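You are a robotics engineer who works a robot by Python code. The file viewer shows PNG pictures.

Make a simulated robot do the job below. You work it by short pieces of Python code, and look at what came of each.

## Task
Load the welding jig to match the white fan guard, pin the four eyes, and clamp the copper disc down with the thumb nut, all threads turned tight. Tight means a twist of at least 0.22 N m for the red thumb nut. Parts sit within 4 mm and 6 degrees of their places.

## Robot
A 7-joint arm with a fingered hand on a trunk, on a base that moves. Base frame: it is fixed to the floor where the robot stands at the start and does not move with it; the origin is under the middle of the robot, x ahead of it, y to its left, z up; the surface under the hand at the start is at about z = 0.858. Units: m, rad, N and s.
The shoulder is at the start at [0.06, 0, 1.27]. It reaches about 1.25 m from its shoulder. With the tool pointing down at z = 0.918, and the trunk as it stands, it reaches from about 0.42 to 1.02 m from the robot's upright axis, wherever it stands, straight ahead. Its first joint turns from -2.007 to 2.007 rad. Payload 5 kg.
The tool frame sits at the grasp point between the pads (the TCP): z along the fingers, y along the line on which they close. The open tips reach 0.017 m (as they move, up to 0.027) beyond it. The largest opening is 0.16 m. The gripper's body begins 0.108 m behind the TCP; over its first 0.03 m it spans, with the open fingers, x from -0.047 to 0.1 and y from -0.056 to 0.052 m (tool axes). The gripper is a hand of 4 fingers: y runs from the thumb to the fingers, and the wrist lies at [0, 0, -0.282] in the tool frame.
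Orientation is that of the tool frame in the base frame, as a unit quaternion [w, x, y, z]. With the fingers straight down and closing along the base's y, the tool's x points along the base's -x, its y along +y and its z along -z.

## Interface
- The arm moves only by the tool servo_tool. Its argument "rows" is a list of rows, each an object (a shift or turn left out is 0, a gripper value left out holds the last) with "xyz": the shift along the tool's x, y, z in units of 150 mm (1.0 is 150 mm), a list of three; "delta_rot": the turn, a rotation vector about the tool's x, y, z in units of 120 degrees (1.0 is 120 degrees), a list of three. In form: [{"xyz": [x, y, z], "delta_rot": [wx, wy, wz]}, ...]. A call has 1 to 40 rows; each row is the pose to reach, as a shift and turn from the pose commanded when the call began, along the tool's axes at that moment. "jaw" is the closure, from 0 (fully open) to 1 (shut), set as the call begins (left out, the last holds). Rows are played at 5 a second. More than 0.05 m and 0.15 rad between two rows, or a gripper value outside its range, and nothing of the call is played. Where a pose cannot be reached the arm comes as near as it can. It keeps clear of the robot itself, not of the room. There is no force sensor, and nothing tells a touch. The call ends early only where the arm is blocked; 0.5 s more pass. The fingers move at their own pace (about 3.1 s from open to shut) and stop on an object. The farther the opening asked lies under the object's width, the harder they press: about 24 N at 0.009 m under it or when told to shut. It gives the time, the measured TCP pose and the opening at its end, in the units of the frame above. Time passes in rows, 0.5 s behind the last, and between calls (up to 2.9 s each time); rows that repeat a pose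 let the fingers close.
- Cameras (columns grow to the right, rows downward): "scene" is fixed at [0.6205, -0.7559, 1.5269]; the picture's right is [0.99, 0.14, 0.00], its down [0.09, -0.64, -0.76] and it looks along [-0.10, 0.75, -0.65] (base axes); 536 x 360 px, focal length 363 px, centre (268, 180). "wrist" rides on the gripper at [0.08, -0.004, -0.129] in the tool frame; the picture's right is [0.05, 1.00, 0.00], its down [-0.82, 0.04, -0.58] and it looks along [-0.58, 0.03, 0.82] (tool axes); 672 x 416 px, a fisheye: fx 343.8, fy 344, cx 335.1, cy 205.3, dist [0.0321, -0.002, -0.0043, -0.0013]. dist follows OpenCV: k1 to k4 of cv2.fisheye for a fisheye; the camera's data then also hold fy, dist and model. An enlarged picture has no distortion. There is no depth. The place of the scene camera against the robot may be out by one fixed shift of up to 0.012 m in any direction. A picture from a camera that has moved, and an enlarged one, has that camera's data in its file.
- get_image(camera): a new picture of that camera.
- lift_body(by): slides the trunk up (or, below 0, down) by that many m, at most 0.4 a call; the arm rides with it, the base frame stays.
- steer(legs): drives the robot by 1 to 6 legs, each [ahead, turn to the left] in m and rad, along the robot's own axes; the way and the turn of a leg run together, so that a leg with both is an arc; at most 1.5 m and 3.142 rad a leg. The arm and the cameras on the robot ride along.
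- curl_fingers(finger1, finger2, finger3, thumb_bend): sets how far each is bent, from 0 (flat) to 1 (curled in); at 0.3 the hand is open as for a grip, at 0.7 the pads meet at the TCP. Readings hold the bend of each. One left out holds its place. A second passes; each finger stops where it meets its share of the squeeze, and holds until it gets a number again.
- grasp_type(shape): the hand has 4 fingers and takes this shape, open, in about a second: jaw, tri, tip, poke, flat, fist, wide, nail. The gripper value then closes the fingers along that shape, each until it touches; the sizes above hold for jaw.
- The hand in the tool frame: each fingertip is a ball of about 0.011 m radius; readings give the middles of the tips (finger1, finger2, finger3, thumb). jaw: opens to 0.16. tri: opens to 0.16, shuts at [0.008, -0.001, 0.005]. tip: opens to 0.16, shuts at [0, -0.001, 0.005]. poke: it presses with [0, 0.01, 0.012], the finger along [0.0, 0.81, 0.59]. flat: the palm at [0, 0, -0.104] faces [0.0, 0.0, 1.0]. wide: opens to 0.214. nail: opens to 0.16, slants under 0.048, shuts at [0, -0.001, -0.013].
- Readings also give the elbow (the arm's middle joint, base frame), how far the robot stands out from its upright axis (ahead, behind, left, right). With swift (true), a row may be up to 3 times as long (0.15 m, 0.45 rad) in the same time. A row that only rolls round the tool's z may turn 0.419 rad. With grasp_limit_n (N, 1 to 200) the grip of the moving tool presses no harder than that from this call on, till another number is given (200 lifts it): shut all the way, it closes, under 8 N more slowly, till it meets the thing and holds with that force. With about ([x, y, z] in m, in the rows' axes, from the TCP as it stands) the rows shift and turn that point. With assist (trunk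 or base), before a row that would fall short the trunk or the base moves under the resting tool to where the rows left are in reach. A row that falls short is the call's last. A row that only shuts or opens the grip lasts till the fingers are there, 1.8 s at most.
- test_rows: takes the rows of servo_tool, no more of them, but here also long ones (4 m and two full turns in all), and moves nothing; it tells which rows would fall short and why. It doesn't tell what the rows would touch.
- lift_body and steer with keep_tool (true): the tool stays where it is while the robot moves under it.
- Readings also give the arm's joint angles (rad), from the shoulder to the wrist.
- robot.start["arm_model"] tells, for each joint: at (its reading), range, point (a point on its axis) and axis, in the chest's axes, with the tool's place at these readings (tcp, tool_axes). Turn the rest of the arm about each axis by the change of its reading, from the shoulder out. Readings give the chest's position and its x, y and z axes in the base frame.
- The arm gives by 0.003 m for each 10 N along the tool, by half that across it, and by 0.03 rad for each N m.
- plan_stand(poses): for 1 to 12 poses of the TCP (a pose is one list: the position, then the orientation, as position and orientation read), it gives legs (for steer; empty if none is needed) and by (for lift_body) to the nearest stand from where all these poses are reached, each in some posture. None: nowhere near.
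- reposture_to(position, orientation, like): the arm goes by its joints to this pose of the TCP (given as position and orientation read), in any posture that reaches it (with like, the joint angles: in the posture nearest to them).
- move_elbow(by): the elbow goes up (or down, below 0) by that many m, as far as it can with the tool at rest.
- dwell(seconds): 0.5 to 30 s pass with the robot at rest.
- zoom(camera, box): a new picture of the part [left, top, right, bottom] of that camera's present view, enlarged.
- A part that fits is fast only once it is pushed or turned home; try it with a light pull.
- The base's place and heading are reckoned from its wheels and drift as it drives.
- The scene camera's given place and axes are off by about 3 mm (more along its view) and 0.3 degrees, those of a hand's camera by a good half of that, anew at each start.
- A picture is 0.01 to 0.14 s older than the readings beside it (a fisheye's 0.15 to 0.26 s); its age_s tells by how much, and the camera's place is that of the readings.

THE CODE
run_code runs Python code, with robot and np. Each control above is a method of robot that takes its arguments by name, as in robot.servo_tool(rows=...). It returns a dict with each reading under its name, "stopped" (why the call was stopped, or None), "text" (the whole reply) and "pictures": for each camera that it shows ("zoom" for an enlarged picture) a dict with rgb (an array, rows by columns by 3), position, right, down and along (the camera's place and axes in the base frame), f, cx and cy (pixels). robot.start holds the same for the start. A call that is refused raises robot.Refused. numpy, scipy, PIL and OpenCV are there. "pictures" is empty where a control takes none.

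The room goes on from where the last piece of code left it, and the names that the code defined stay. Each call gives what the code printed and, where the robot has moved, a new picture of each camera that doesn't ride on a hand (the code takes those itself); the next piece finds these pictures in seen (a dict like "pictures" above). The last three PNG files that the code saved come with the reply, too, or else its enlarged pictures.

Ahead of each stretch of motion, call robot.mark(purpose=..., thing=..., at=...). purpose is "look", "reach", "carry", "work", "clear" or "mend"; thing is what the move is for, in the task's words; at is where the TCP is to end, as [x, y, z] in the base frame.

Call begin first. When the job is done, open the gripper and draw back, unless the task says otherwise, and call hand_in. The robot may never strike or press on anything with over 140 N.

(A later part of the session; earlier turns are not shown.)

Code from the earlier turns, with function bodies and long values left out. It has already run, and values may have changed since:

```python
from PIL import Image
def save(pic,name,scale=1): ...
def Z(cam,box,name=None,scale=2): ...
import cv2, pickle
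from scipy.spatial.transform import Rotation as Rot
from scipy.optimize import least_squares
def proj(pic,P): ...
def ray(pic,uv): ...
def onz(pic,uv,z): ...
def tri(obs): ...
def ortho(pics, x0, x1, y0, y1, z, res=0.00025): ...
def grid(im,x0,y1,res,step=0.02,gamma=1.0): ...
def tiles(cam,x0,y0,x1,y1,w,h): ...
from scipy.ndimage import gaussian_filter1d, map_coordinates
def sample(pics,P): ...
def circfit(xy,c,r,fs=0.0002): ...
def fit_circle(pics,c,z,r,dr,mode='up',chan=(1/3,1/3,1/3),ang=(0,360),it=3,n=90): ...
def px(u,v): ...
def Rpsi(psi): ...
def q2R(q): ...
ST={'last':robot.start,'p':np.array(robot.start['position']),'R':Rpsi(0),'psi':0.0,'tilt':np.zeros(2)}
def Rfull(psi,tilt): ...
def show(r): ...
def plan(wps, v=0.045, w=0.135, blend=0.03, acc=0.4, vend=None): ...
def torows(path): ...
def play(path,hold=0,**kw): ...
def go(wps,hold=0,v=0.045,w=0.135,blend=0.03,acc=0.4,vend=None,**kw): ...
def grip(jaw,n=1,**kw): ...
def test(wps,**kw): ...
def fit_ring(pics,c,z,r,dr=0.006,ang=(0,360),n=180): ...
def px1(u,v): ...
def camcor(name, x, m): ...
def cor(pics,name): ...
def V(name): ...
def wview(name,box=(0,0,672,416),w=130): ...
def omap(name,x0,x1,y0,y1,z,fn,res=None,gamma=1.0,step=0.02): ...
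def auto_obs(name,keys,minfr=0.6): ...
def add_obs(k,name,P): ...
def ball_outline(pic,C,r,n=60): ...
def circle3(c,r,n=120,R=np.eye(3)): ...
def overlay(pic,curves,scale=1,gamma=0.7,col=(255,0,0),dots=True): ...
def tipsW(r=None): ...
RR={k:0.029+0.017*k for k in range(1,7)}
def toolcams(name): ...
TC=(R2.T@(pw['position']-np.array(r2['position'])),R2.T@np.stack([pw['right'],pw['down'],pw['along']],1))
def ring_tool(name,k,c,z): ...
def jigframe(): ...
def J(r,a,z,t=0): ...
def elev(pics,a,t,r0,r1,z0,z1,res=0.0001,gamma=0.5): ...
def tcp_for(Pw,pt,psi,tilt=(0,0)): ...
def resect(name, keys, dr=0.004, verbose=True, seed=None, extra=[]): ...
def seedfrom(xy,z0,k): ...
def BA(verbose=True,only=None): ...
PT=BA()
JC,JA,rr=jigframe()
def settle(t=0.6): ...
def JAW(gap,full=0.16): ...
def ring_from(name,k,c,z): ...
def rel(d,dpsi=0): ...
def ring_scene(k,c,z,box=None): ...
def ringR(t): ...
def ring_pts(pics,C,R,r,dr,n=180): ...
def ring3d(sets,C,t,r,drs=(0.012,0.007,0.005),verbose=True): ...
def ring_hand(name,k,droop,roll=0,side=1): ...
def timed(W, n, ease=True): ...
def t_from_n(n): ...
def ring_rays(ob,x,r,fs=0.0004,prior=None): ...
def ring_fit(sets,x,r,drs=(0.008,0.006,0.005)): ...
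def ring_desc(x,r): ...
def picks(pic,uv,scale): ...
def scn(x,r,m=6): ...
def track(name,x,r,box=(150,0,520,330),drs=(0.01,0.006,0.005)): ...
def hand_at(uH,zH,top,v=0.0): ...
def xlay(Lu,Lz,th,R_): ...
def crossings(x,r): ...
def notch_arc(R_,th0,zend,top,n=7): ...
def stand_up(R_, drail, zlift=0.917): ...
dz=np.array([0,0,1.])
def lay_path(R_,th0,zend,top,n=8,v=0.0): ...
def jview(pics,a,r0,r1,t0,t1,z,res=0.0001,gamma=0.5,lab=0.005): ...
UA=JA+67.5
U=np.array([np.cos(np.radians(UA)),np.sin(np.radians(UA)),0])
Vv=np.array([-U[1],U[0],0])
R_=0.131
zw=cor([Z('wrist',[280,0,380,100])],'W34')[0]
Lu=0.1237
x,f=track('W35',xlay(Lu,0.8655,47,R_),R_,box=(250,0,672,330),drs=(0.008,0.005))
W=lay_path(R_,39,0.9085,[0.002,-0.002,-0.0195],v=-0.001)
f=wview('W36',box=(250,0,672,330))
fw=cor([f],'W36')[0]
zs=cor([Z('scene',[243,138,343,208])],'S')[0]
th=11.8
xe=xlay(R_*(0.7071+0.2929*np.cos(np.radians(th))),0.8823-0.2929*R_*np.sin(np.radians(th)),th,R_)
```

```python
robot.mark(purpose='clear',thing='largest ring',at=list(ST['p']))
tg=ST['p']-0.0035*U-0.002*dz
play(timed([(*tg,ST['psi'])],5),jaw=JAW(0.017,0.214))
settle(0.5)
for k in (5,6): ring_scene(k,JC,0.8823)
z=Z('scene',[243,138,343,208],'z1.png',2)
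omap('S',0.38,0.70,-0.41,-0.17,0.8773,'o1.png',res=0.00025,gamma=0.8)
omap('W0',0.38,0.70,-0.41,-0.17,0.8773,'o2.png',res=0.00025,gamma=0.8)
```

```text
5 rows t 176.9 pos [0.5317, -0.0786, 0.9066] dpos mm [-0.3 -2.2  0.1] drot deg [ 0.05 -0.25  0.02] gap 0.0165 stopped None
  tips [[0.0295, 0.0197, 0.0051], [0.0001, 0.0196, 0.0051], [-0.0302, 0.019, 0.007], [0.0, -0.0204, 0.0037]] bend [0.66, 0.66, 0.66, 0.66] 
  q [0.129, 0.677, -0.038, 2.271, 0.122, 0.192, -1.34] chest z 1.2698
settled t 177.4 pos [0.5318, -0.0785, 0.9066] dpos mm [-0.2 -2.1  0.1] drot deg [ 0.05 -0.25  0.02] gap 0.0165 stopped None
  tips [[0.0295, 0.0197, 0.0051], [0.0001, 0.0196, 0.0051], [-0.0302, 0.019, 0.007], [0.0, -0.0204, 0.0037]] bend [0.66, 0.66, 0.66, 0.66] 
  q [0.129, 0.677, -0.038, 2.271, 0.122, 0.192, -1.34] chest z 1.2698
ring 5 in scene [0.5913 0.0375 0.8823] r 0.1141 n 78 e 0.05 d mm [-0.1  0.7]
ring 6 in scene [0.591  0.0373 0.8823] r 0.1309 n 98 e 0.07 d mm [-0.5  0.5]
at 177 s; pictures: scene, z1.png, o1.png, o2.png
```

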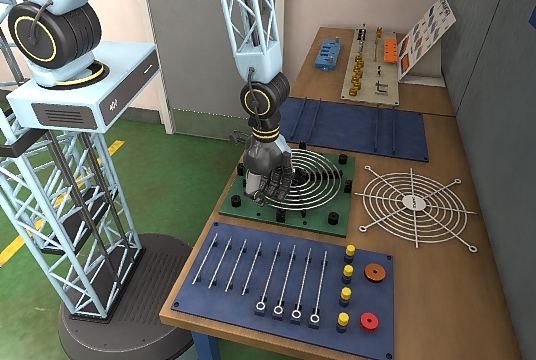

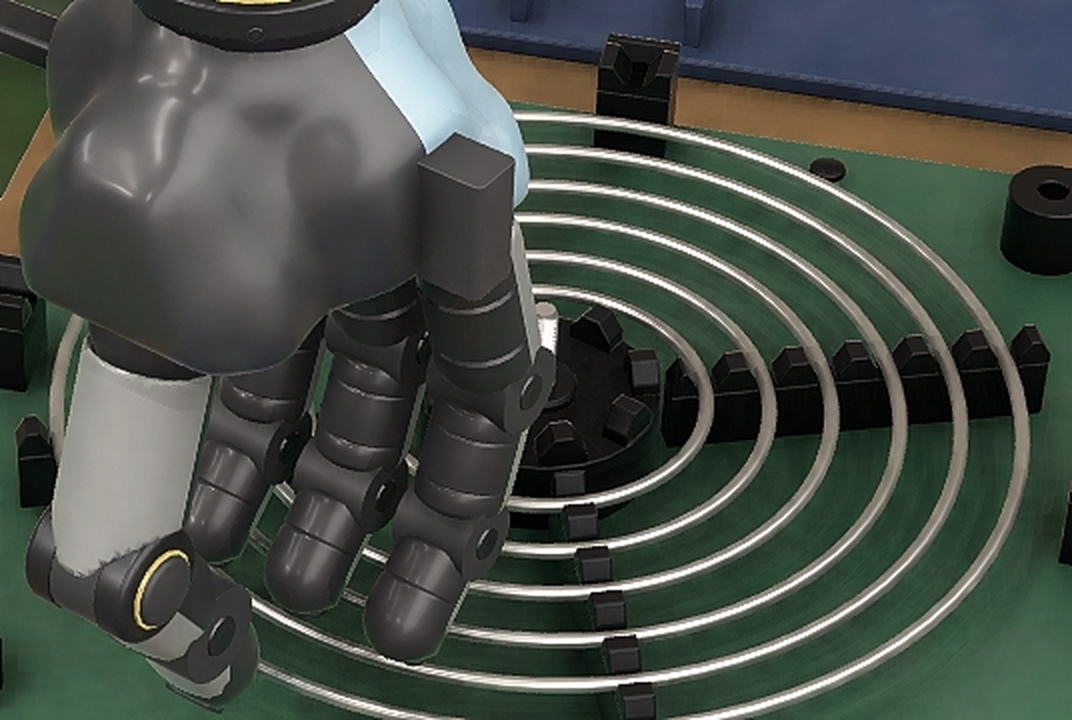

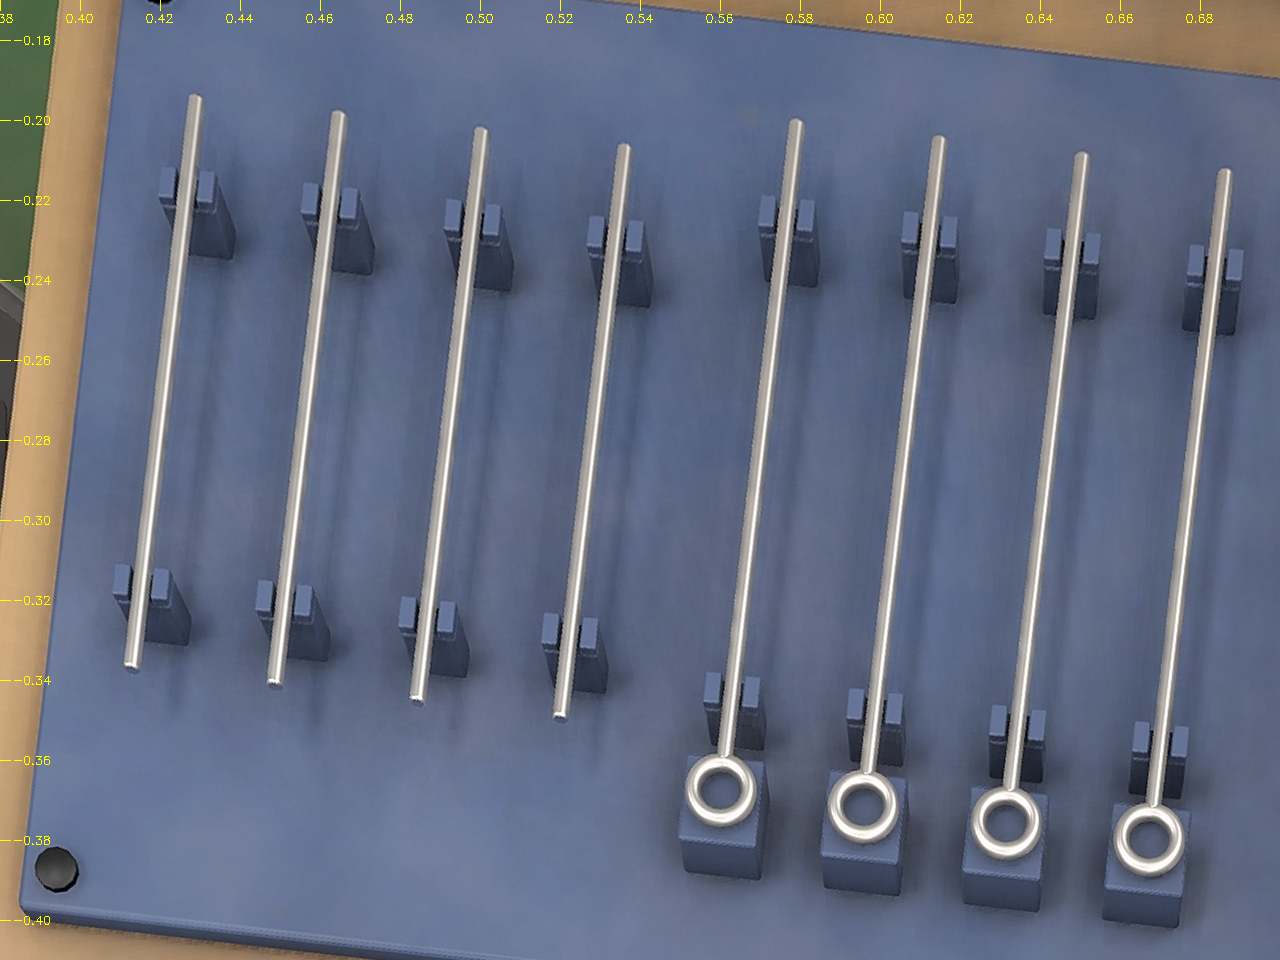

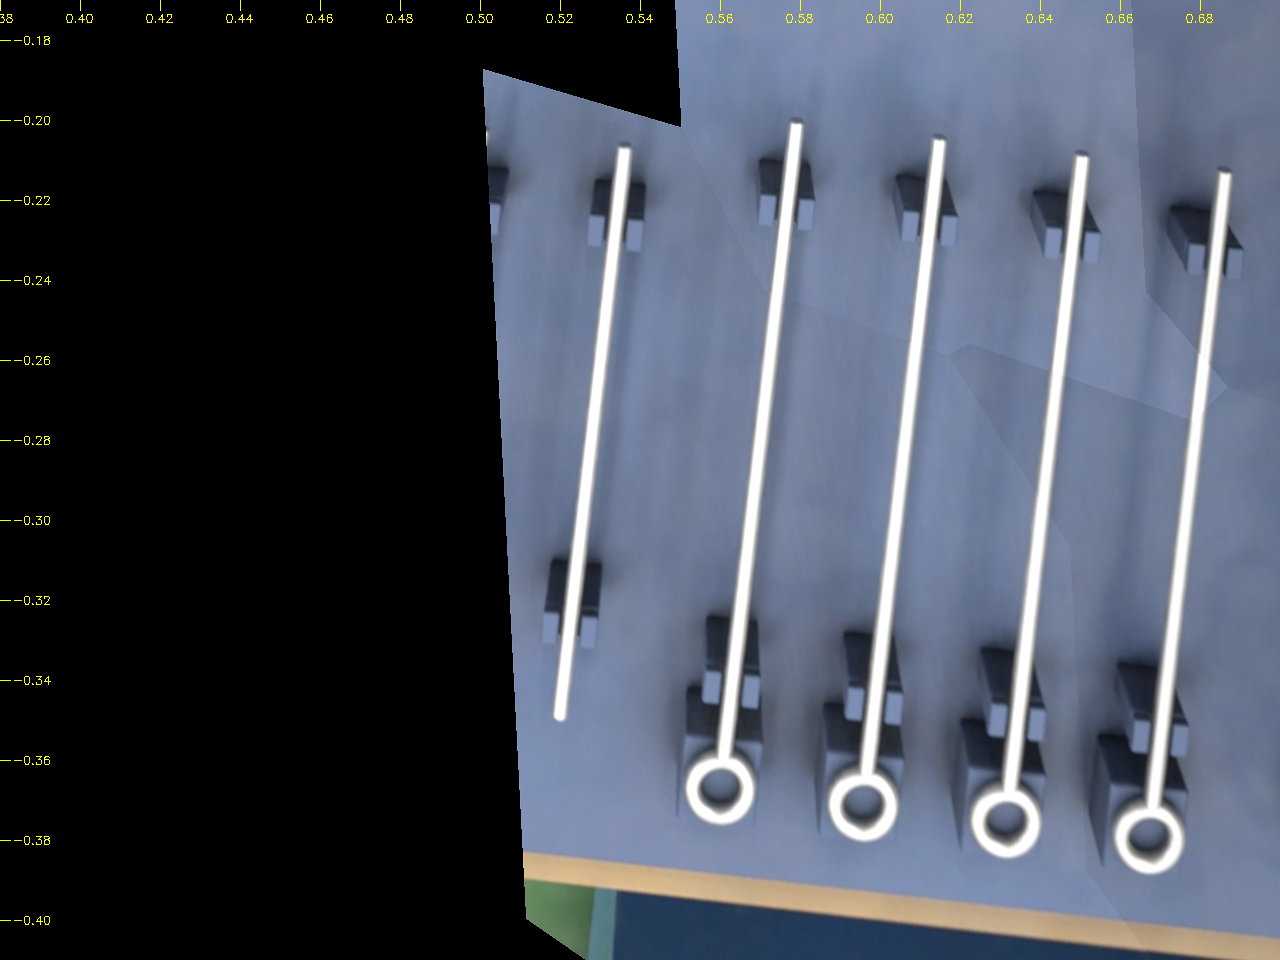

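```python
fw=toolcams('W13f')[0]
def onx(pic,uv,x):
    d=ray(pic,(np.array(uv)+0.5)/1.5-0.5);return pic['position']+d*(x-pic['position'][0])/d[0]
print('finger DIP',onx(fw,(655,165),0.0425),'PIP',onx(fw,(790,242),0.044),'thumb DIP',onx(fw,(370,266),0.0145),'IP',onx(fw,(225,340),0.02))
ims=[ortho(V(v),0.69,0.84,-0.42,-0.18,z,0.0003) for v,z in (('S',0.87),('W0',0.87),('S',0.9),('W0',0.9))]
Image.fromarray(np.hstack([grid(i,0.69,-0.18,0.0003) for i in ims])).save('o1.png')
```

```text
finger DIP [ 0.0425      0.03430868 -0.01737703] PIP [ 0.044       0.04965464 -0.05496467] thumb DIP [ 0.0145     -0.03158225 -0.02173795] IP [ 0.02       -0.05209081 -0.05904031]
at 177 s; pictures: none, as the robot has not moved
```

View /workdir/runs/start0/o1.png

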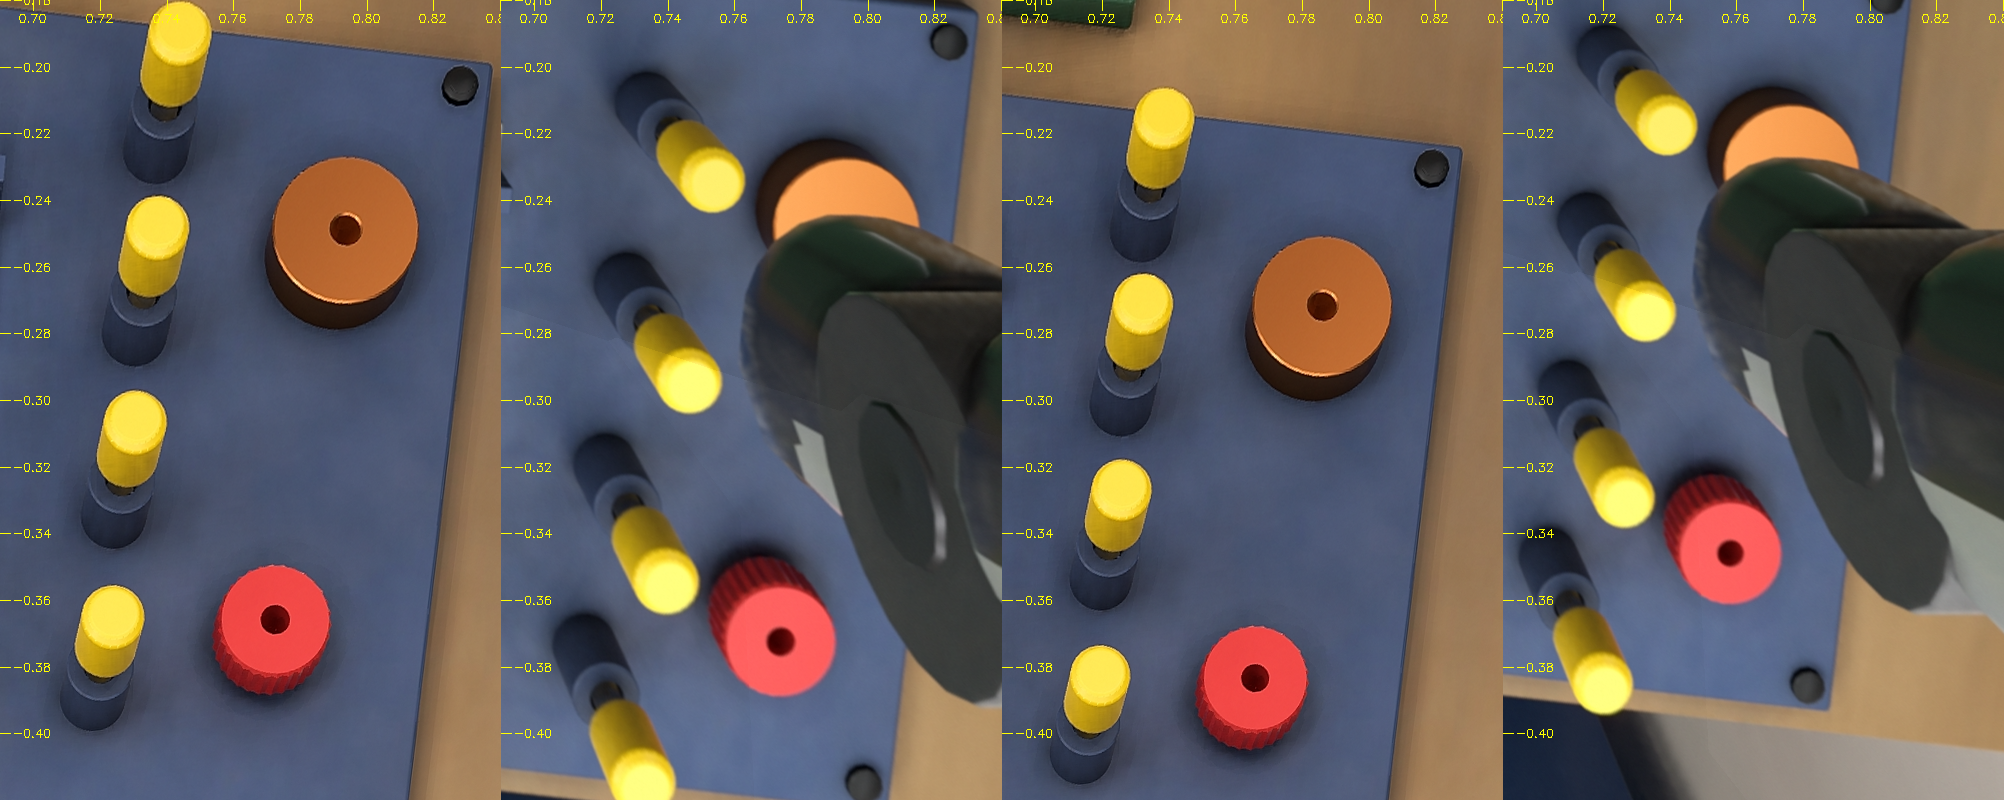

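```python
def rod_fit(pics,A,B,dr=0.006,ends=(True,True),st=None,we=0.008):
    A=np.array(A,float);B=np.array(B,float)
    for it in range(2):
        Lr=np.linalg.norm(B-A);e=(B-A)/Lr;n=np.cross([0,0,1.],e);n/=np.linalg.norm(n)
        ss=np.arange(0.008,Lr-0.008,0.002) if st is None else np.asarray(st);s=np.arange(-dr,dr,0.0001)
        Cc=sample(pics,A+ss[:,None,None]*e+s[None,:,None]*n);pts=[]
        for i in range(len(ss)):
            c=Cc[i]
            if np.isnan(c).any(): continue
            m=gaussian_filter1d(c[:,0],1.5);bg=np.percentile(m,25);pk=m.max()
            if pk<bg+40: continue
            b=m>bg+min(0.4*(pk-bg),40);j=m.argmax();l=h=j
            while l>0 and b[l-1]: l-=1
            while h<len(s)-1 and b[h+1]: h+=1
            if l==0 or h==len(s)-1 or not 0.003<(h-l+1)*0.0001<0.0058: continue
            pts.append((ss[i],(s[l]+s[h])/2))
        pts=np.array(pts)
        if len(pts)<4: print('rod_fit: too few',len(pts));return A,B,0
        p=least_squares(lambda p:p[0]+p[1]*pts[:,0]-pts[:,1],[0,0],loss='cauchy',f_scale=0.0002,x_scale=[0.001,0.01]).x
        A,B=A+n*p[0],B+n*(p[0]+p[1]*Lr);dr=0.005
    e=(B-A)/np.linalg.norm(B-A);out=[]
    for P,sg,do in ((A,-1,ends[0]),(B,1,ends[1])):
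        if do:
            s=np.arange(-we,we,0.0001);I=sample(pics,P+sg*s[:,None,None]*e+np.array([-0.0003,0,0.0003])[None,:,None]*n)[...,0].mean(1)
            ok=~np.isnan(I);g=gaussian_filter1d(I[ok],2,order=1) if ok.sum()>10 else None
            P=P+sg*s[ok][g.argmin()]*e if g is not None else P*np.nan
        out.append(P)
    return out[0],out[1],len(pts)
def o1(u,v): return np.array([0.38+u*0.00025,-0.17-v*0.00025,0.8773])
ROD={}
for k,(a,b) in {'P1':((196,95),(132,667)),'P2':((339,112),(275,684)),'P3':((482,128),(417,701)),'P4':((625,144),(560,717))}.items():
    A,B,n=rod_fit(V('S'),o1(*a),o1(*b));ROD[k]=(A,B);print(k,np.round(A,4),np.round(B,4),n,'len',round(np.linalg.norm(B-A),4),'dir',round(np.degrees(np.arctan2(*(B-A)[1::-1])),2))
A,B,n=rod_fit(V('W0'),*ROD['P4']);print(np.round(A,4),np.round(B,4),np.linalg.norm(B-A))
for k,a in {'E1':(796,120),'E2':(939,136),'E3':(1082,152),'E4':(1225,169)}.items():
    A,B,n=rod_fit(V('S'),o1(*a),PT[k],ends=(True,False));A2,B2,n=rod_fit(V('W0'),o1(*a),PT[k],ends=(True,False));ROD[k]=((A+A2)/2,PT[k].copy());print(k,np.round(A,4),np.round(A2,4),np.round(B-PT[k],4),'len',round(np.linalg.norm(PT[k]-A),4),round(np.linalg.norm(PT[k]-A2),4))
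c=(ROD['P1'][0]+ROD['P1'][1])/2;p0=ST['p']
test([(p0[0],p0[1],0.935,ST['psi']),(c[0],c[1],0.935,-96.5),(c[0],c[1],0.884,-96.5)])
```

```text
P1 [ 0.429  -0.1936  0.8773] [ 0.4126 -0.3365  0.8773] 64 len 0.1438 dir -96.53
P2 [ 0.4648 -0.1976  0.8773] [ 0.4483 -0.3406  0.8773] 64 len 0.1439 dir -96.56
P3 [ 0.5005 -0.2017  0.8773] [ 0.4841 -0.3447  0.8773] 61 len 0.144 dir -96.52
P4 [ 0.5363 -0.2058  0.8773] [ 0.5198 -0.3489  0.8773] 63 len 0.1441 dir -96.54
[ 0.5361 -0.2069  0.8773] [ 0.5197 -0.35    0.8773] 0.14406881242158753
E1 [ 0.5792 -0.1996  0.8773] [ 0.5791 -0.2008  0.8773] [ 0. -0.  0.] len 0.1689 0.1677
E2 [ 0.6149 -0.2037  0.8773] [ 0.6148 -0.2049  0.8773] [-0.  0.  0.] len 0.169 0.1678
E3 [ 0.6506 -0.2078  0.8773] [ 0.6506 -0.209   0.8773] [ 0. -0.  0.] len 0.169 0.1678
E4 [ 0.6864 -0.212   0.8773] [ 0.6863 -0.2133  0.8773] [-0.  0.  0.] len 0.169 0.1677
every row is in reach
fingertips at the last pose, as now bent (base frame): [[0.443, -0.238, 0.877], [0.44, -0.268, 0.877], [0.436, -0.298, 0.876], [0.4, -0.263, 0.879]]
at 177 s; pictures: scene
```

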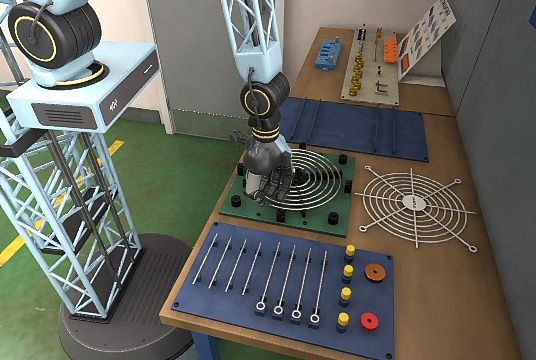

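```python
c=(ROD['P1'][0]+ROD['P1'][1])/2+np.array([0,-0.0005,0]);p0=ST['p'].copy()
robot.mark(purpose='reach',thing='plain rod',at=[c[0],c[1],0.884])
go([(p0[0],p0[1],0.935,ST['psi']-3),(c[0],c[1],0.935,-94),(c[0],c[1],0.903,-96.5)],vend=0.25,blend=0.025,jaw=JAW(0.0105,0.214));settle(0.5)
f=wview('W37',box=(200,0,480,360),w=110);save(f,'w.png',1.5)
def rod_tool(name,A,B,Lr=0.1435,ends=(True,True)):
    A,B,n=rod_fit(toolcams(name),A,B,ends=ends);s=Lr/np.linalg.norm(B-A);A2=TC[0]+(A-TC[0])*s;B2=TC[0]+(B-TC[0])*s
    print('rod in tool',np.round(A,4),np.round(B,4),'n',n,'scaled',np.round(A2,4),np.round(B2,4));return A2,B2
rod_tool('W37',(0.072,0,0.0257),(-0.072,0,0.0257))
z=Z('scene',[170,200,270,300],'z1.png',2)
```

```text
12 rows t 180.3 pos [0.4197, -0.2659, 0.9034] dpos mm [-1.1 -0.3  0.4] drot deg [ 0.01  0.16 -0.01] gap 0.0111 stopped None
  tips [[0.0294, 0.016, 0.006], [-0.0004, 0.0165, 0.0061], [-0.0297, 0.0165, 0.006], [-0.0004, -0.0184, 0.0041]] bend [0.67, 0.67, 0.67, 0.68] 
  q [0.522, 0.672, -0.127, 2.339, 0.539, 0.159, -1.042] chest z 1.2708
settled t 180.8 pos [0.4199, -0.2657, 0.9033] dpos mm [-0.9 -0.1  0.3] drot deg [ 0.01  0.16 -0.01] gap 0.0111 stopped None
  tips [[0.0294, 0.016, 0.006], [-0.0004, 0.0165, 0.0061], [-0.0297, 0.0165, 0.006], [-0.0004, -0.0184, 0.0041]] bend [0.67, 0.67, 0.67, 0.68] 
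  q [0.524, 0.672, -0.126, 2.339, 0.539, 0.159, -1.042] chest z 1.2708
W37 12 mount vs reading [ 0.081  -0.0049 -0.1295] vs cmd [ 0.0804 -0.0058 -0.13  ]
rod in tool [0.0711 0.0021 0.0257] [-0.0736  0.0023  0.0257] n 64 scaled [0.0712 0.0021 0.0244] [-0.0723  0.0023  0.0244]
at 181 s; pictures: scene, w.png, z1.png
```

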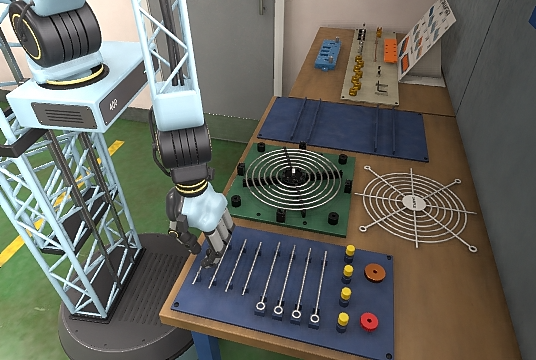

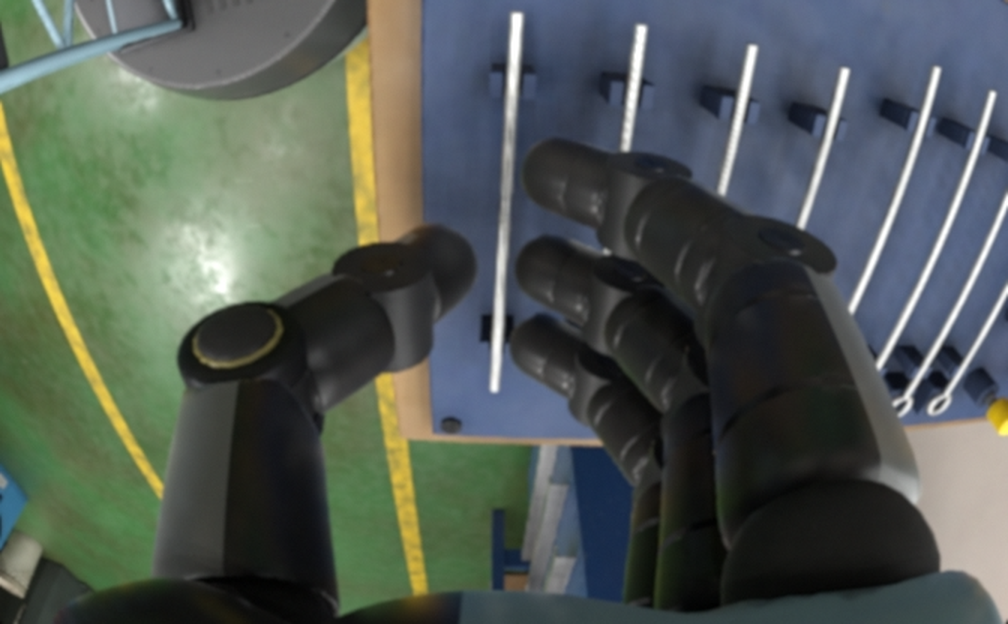

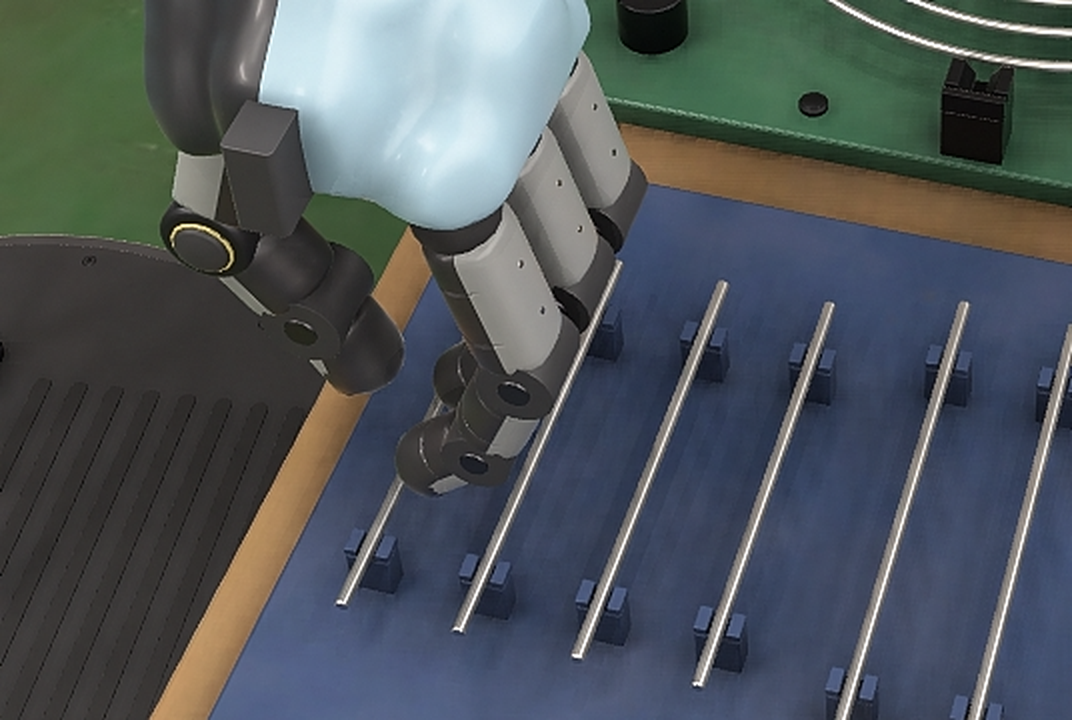

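```python
go([rel([-0.0005,0.002,0.0183])],v=0.008,vend=0.25,hold=1)
grip(1.0,2,grasp_limit_n=10)
def carry_to(P,psi,pt,zh,zt=0.942,tilt=(0,0)):
    tg=tcp_for(P,pt,psi,tilt);p0=ST['p'].copy();d=psi-ST['psi'];e=np.sign(d)*min(abs(d)*0.1,2)
    go([(p0[0],p0[1],zt,ST['psi']+e*0.5,*ST['tilt']),(tg[0],tg[1],zt,psi-e,*tilt),(tg[0],tg[1],zh,psi,*tilt)],vend=0.25,blend=0.022,acc=0.25)
P=J(0.0838,90,0.8863);robot.mark(purpose='carry',thing='plain rod',at=[P[0],P[1],0.903])
carry_to(P,JA+90-180,[0,-0.0005,0.007],0.907);settle(0.6)
f=wview('W38',w=110);save(f,'w.png',1.5)
rod_tool('W38',(0.072,0,0.007),(-0.072,0,0.007))
z=Z('scene',[255,130,335,185],'z1.png',2)
```

```text
6 rows t 182.1 pos [0.4225, -0.2667, 0.8827] dpos mm [-0.2 -0.4 -2. ] drot deg [ 0.01  0.16 -0.01] gap 0.0111 stopped None
  tips [[0.0294, 0.016, 0.006], [-0.0004, 0.0165, 0.0061], [-0.0297, 0.0165, 0.006], [-0.0004, -0.0184, 0.0041]] bend [0.67, 0.67, 0.67, 0.68] 
  q [0.55, 0.717, -0.093, 2.323, 0.543, 0.122, -1.047] chest z 1.2708
2 rows t 183.4 pos [0.4225, -0.2666, 0.883] dpos mm [-0.2 -0.3 -1.7] drot deg [ 0.01  0.16 -0.01] gap 0.0006 stopped None
  tips [[0.0293, 0.0105, 0.0064], [-0.0005, 0.011, 0.0064], [-0.0305, 0.0111, 0.0059], [0.0004, -0.0108, 0.0037]] bend [0.7, 0.7, 0.7, 0.7] 
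  q [0.552, 0.717, -0.093, 2.323, 0.543, 0.122, -1.047] chest z 1.2707
15 rows t 186.9 pos [0.6011, 0.1199, 0.9049] dpos mm [-0.4 -0.1 -2.1] drot deg [ 0.09  0.08 -0.07] gap 0.0 stopped None
  tips [[0.0293, 0.0105, 0.0064], [-0.0005, 0.011, 0.0064], [-0.0305, 0.0111, 0.0059], [0.0004, -0.0108, 0.0037]] bend [0.7, 0.7, 0.7, 0.7] 
  q [-0.499, 0.768, -0.339, 2.084, 0.653, 0.393, -0.248] chest z 1.2685
settled t 187.5 pos [0.601, 0.12, 0.9051] dpos mm [-0.5  0.  -1.9] drot deg [ 0.01  0.16 -0.07] gap 0.0 stopped None
  tips [[0.0293, 0.0105, 0.0064], [-0.0005, 0.011, 0.0064], [-0.0305, 0.0111, 0.0059], [0.0004, -0.0108, 0.0037]] bend [0.7, 0.7, 0.7, 0.7] 
  q [-0.499, 0.766, -0.337, 2.086, 0.653, 0.393, -0.25] chest z 1.2685
W38 35 mount vs reading [ 0.0812 -0.0059 -0.1322] vs cmd [ 0.0808 -0.0065 -0.1305]
rod in tool [0.0721 0.0002 0.007 ] [-0.0742 -0.0003  0.007 ] n 30 scaled [0.0722 0.0002 0.0044] [-0.0713 -0.0003  0.0044]
at 187 s; pictures: scene, w.png, z1.png
```

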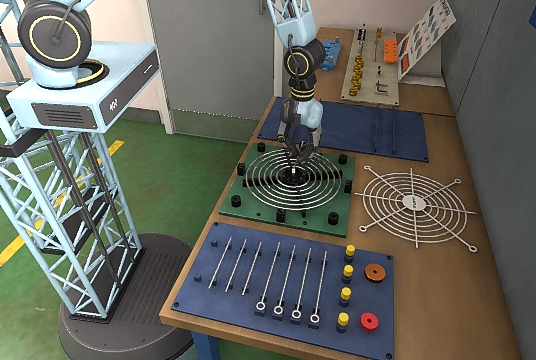

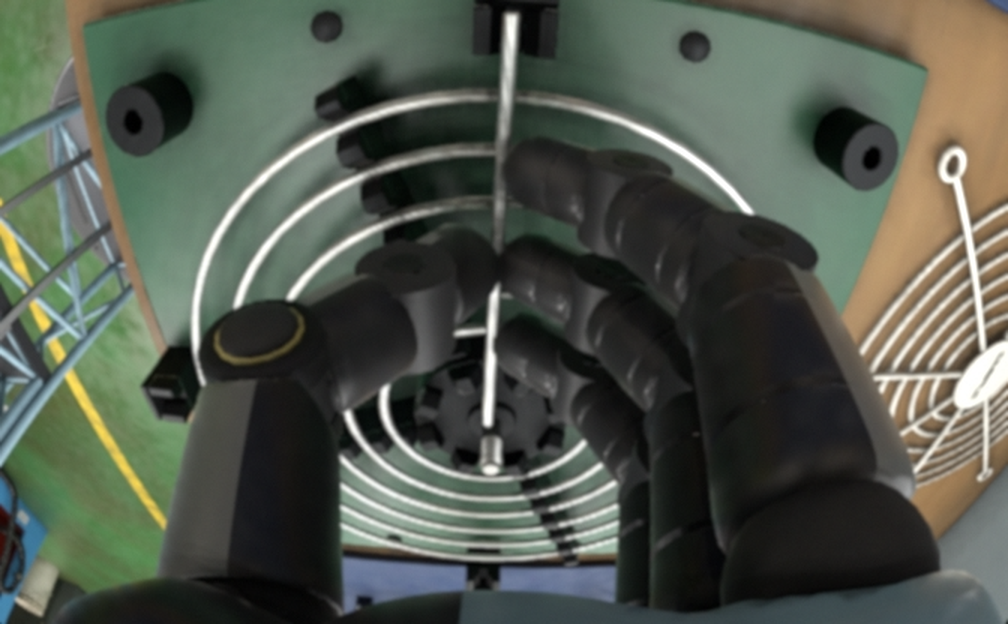

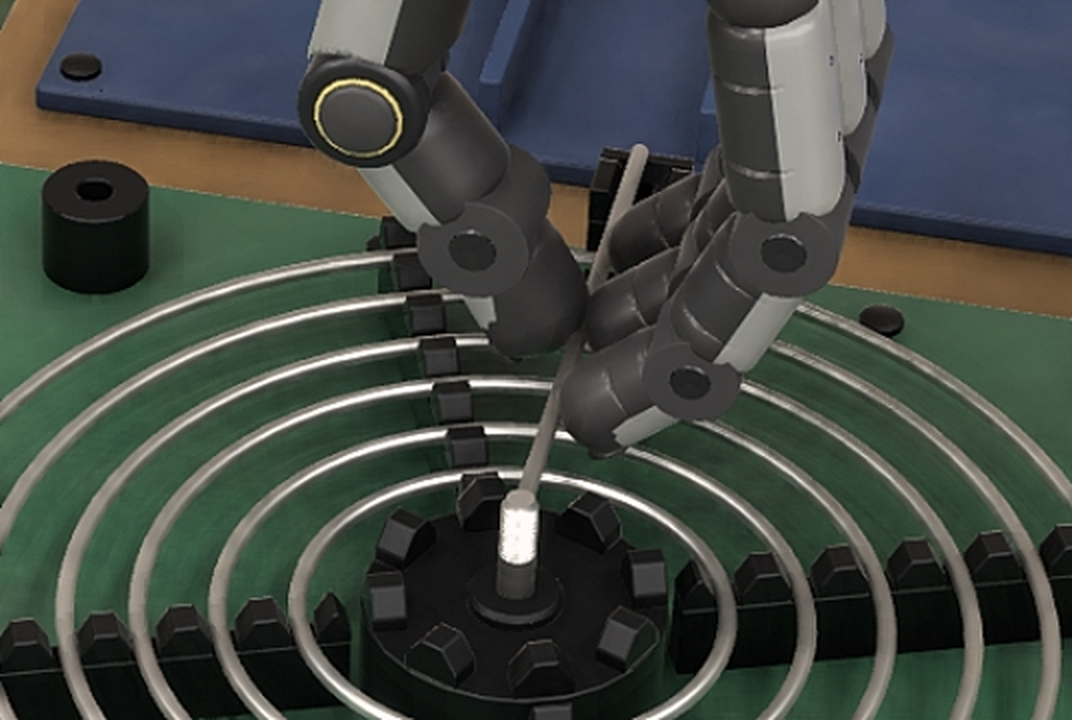

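```python
def find_disc(pics,P,r,pol,rng=0.005,res=0.0002):
    m=rng+r+0.002;xs=np.arange(-m,m+res/2,res);X,Y=np.meshgrid(xs,xs)
    I=sample(pics,np.stack([P[0]+X,P[1]+Y,np.full_like(X,P[2])],-1)).mean(-1)
    if np.isnan(I).mean()>0.25: return None
    I=np.where(np.isnan(I),np.nanmean(I),I);I=np.log(I+8).astype(np.float32)
    k=np.arange(-(r+0.0015),r+0.0015+res/2,res);Kx,Ky=np.meshgrid(k,k);rr=np.hypot(Kx,Ky)
    a=(rr<r-0.0003)*1.;b=((rr>r+0.0003)&(rr<r+0.0015))*1.;K=(pol*(a/a.sum()-b/b.sum())).astype(np.float32)
    F=cv2.filter2D(I,-1,K);F[np.hypot(X,Y)>rng]=-9;j=np.unravel_index(F.argmax(),F.shape)
    c=np.array([P[0]+X[j],P[1]+Y[j]]);o=fit_circle(pics,c,P[2],r,0.0009,'up' if pol<0 else 'down',it=1)
    return None if o is None else (o[0],o[1],o[3],float(F[j]))
DISC={'p':(0.0044,-1),'stud':(0.003,1)}
def locate(name,keys=('pNE','pNW','pSW','pSE','stud'),rings=(6,5,4),extra=(),verbose=True):
    pics=V(name);C=pics[0]['position'];ob=list(extra)
    for k in keys:
        r,pol=DISC[k] if k in DISC else DISC[k[0]];o=find_disc(pics,PT[k],r,pol)
        ok=o is not None and o[2]>0.7 and abs(o[1]-r)<0.0005 and o[3]>0.45
        if ok: ob.append((PT[k],o[0]))
        if verbose: print('  ',k,'ok' if ok else 'no',None if o is None else (np.round((o[0]-PT[k])[:2]*1e3,1),round(o[1]*1e3,2),round(o[2],2),round(o[3],2)))
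    RQ=[];RP=[]
    for k in rings:
        q=ring_pts(pics,RC[k],np.eye(3),RR[k],0.006);RQ+=list(q);RP+=[(*RC[k],RR[k])]*len(q)
    RQ=np.array(RQ).reshape(-1,3);RP=np.array(RP).reshape(-1,4);DR=RQ-C
    D=np.array([q-C for p,q in ob]).reshape(-1,3);D/=np.linalg.norm(D,axis=1)[:,None];P=np.array([p for p,q in ob]).reshape(-1,3)
    def f(x):
        Rc=Rot.from_rotvec(x[3:]);o=C+x[:3];out=[x[:3]/0.002,x[3:]/0.003]
        if len(P): out.append((np.cross(P-o,Rc.apply(D))/0.0002).ravel())
        if len(RQ):
            d=Rc.apply(DR);H=o+d*((RP[:,2]-o[2])/d[:,2])[:,None];out.append((np.hypot(H[:,0]-RP[:,0],H[:,1]-RP[:,1])-RP[:,3])/0.0012)
        return np.concatenate(out)
    s=least_squares(f,np.zeros(6),x_scale=0.001,loss='cauchy',f_scale=1.5);Rc=Rot.from_rotvec(s.x[3:]).as_matrix()
    out=[dict(p,position=p['position']+s.x[:3],right=Rc@p['right'],down=Rc@p['down'],along=Rc@p['along']) for p in pics]
    Rw=np.stack([out[0]['right'],out[0]['down'],out[0]['along']],1)@TC[1].T;pw_=out[0]['position']-Rw@TC[0]
    print('  ring pts',len(RQ),'res mm',np.round(np.linalg.norm(s.fun[6:6+3*len(P)].reshape(-1,3),axis=1)*0.2,2),'tool minus cmd mm',np.round((pw_-ST['p'])*1e3,1),'rot',np.round(np.degrees(Rot.from_matrix(ST['R'].T@Rw).as_rotvec()),2))
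    return out,pw_,Rw
RC={k:np.array([JC[0]+a*1e-3,JC[1]+b*1e-3,0.8823]) for k,(a,b) in {1:(-0.4,0.6),2:(-0.5,-0.3),3:(-0.6,0.4),4:(0.8,-0.1),5:(0,0.5),6:(-0.5,0.4)}.items()}
def jrt(P,a):
    an=np.radians(JA+a);d=np.asarray(P)-JC;return np.round(np.array([d[0]*np.cos(an)+d[1]*np.sin(an),-d[0]*np.sin(an)+d[1]*np.cos(an),P[2]])*1e3,1)
o,pw_,Rw=locate('W38')
A,B=np.array([0.0722,0.0002,0.0054]),np.array([-0.0712,-0.0003,0.0054])
print(jrt(pw_+Rw@A,90),jrt(pw_+Rw@B,90))
Image.fromarray(np.vstack([jview(o,90,0.0,0.17,-0.02,0.02,z,0.00012,0.6,0.01) for z in (0.884,0.893,(pw_+Rw@A)[2])])).save('z1.png')
```

```text
pNE ok (array([2.1, 0.3]), np.float64(4.72), np.float64(0.88), 1.91)
   pNW ok (array([-1.7,  1. ]), np.float64(4.45), np.float64(0.93), 1.64)
   pSW no (array([-2.8,  4. ]), np.float64(4.24), np.float64(0.53), 0.03)
   pSE no (array([-1.7,  4.7]), np.float64(4.52), np.float64(0.59), 0.06)
   stud ok (array([-0.2, -1.3]), np.float64(3.04), np.float64(1.0), 1.09)
  ring pts 64 res mm [0.17 0.2  0.6 ] tool minus cmd mm [-2.1  0.6 -1.5] rot [0.03 0.48 0.05]
[156.4   1.4 900.7] [ 13.    2.  899.5]
at 187 s; pictures: z1.png
```

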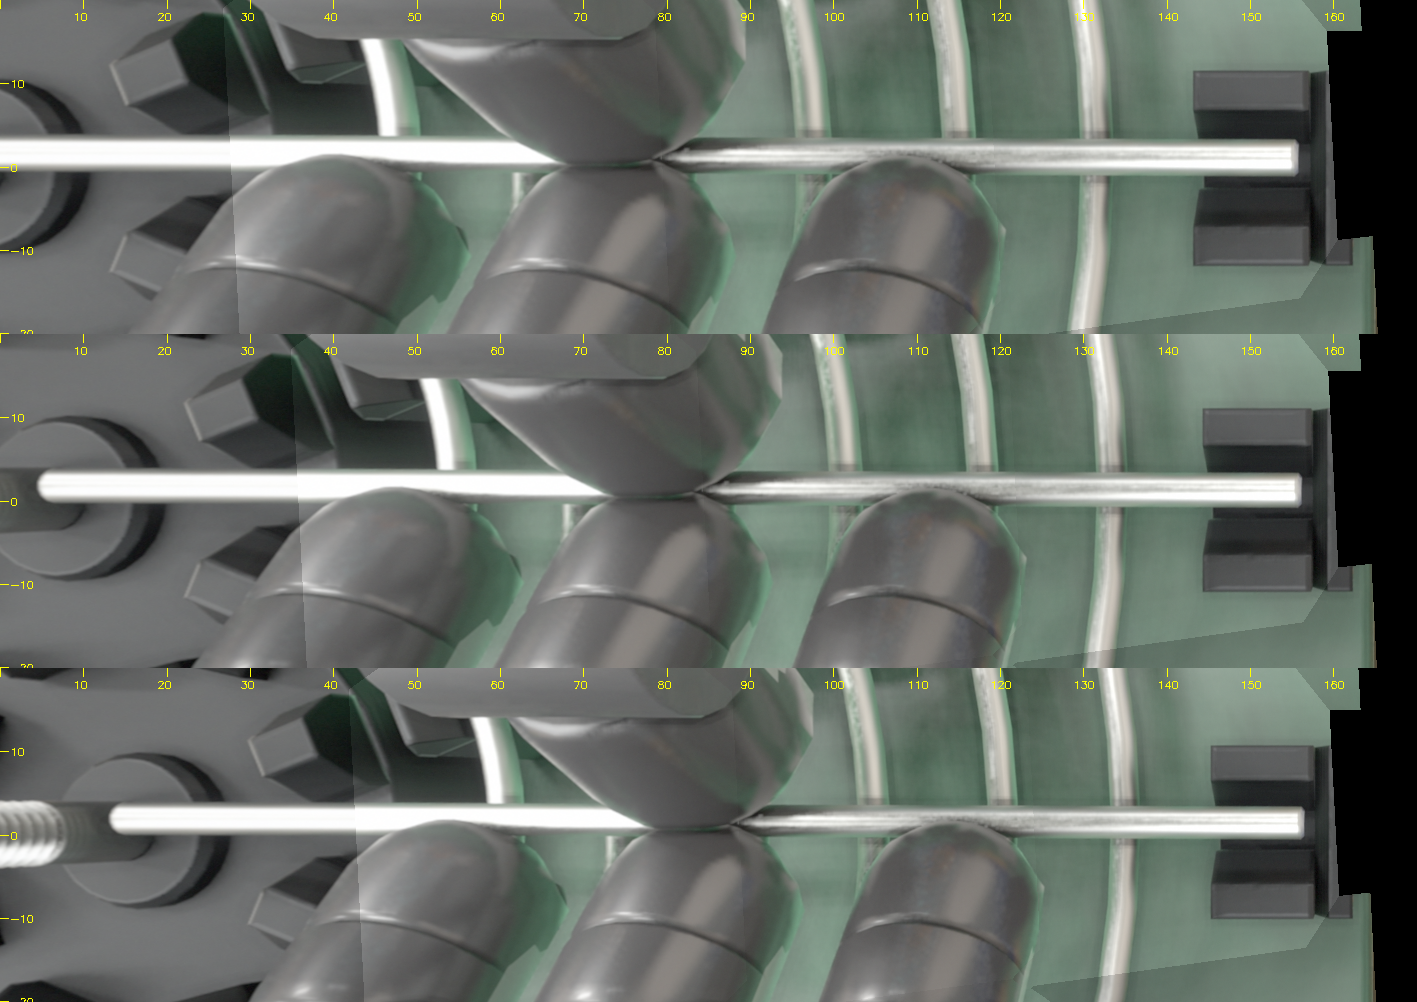

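```python
def jshift(a,dr,dt,dzz,dpsi=0):
    an=np.radians(JA+a);p=ST['p']+np.array([dr*np.cos(an)-dt*np.sin(an),dr*np.sin(an)+dt*np.cos(an),dzz])*1e-3;return (*p,ST['psi']+dpsi,*ST['tilt'])
play(timed([jshift(90,-0.7,-1.7,-2.8)],3))
robot.mark(purpose='clear',thing='plain rod',at=list(ST['p']))
grip(JAW(0.0105,0.214),1);settle(0.5)
f=wview('W39',w=110);save(f,'w.png',1.5)
o,pw_,Rw=locate('W39')
Image.fromarray(np.vstack([jview(o,90,0.0,0.17,-0.02,0.02,z,0.00012,0.6,0.01) for z in (0.8863,)])).save('z1.png')
```

```text
3 rows t 188.3 pos [0.602, 0.1194, 0.9034] dpos mm [-1.1  0.3 -0.8] drot deg [ 0.01  0.16 -0.07] gap 0.0 stopped None
  tips [[0.0293, 0.0105, 0.0064], [-0.0005, 0.011, 0.0064], [-0.0305, 0.0111, 0.0059], [0.0004, -0.0108, 0.0037]] bend [0.7, 0.7, 0.7, 0.7] 
  q [-0.494, 0.773, -0.333, 2.08, 0.654, 0.391, -0.251] chest z 1.2685
1 rows t 189.5 pos [0.6019, 0.1193, 0.9036] dpos mm [-1.2  0.2 -0.6] drot deg [ 0.01  0.16 -0.07] gap 0.0094 stopped None
  tips [[0.0297, 0.0154, 0.0057], [0.0002, 0.0164, 0.0067], [-0.0303, 0.0158, 0.0062], [-0.0006, -0.0177, 0.0038]] bend [0.67, 0.68, 0.67, 0.68] 
  q [-0.494, 0.771, -0.333, 2.08, 0.654, 0.391, -0.251] chest z 1.2685
settled t 190.0 pos [0.6019, 0.1194, 0.9036] dpos mm [-1.2  0.3 -0.6] drot deg [ 0.01  0.16 -0.07] gap 0.0098 stopped None
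  tips [[0.0297, 0.0154, 0.0057], [0.0002, 0.0164, 0.0067], [-0.0303, 0.0158, 0.0062], [-0.0006, -0.0177, 0.0038]] bend [0.67, 0.68, 0.67, 0.68] 
  q [-0.494, 0.771, -0.333, 2.08, 0.654, 0.391, -0.251] chest z 1.2685
W39 35 mount vs reading [ 0.0812 -0.0054 -0.1305] vs cmd [ 0.081  -0.0067 -0.1301]
   pNE ok (array([0.9, 0.4]), np.float64(4.71), np.float64(0.86), 1.87)
   pNW ok (array([-1.4,  1. ]), np.float64(4.4), np.float64(0.93), 1.62)
   pSW no (array([ 4.5, -2.6]), np.float64(4.33), np.float64(0.57), 0.07)
   pSE no (array([2.4, 2. ]), np.float64(4.38), np.float64(0.59), 0.05)
   stud ok (array([-0.5, -0.4]), np.float64(3.04), np.float64(1.0), 0.95)
  ring pts 87 res mm [0.19 0.3  0.55] tool minus cmd mm [-2.  1. -1.] rot [0.05 0.43 0.07]
at 190 s; pictures: scene, w.png, z1.png
```

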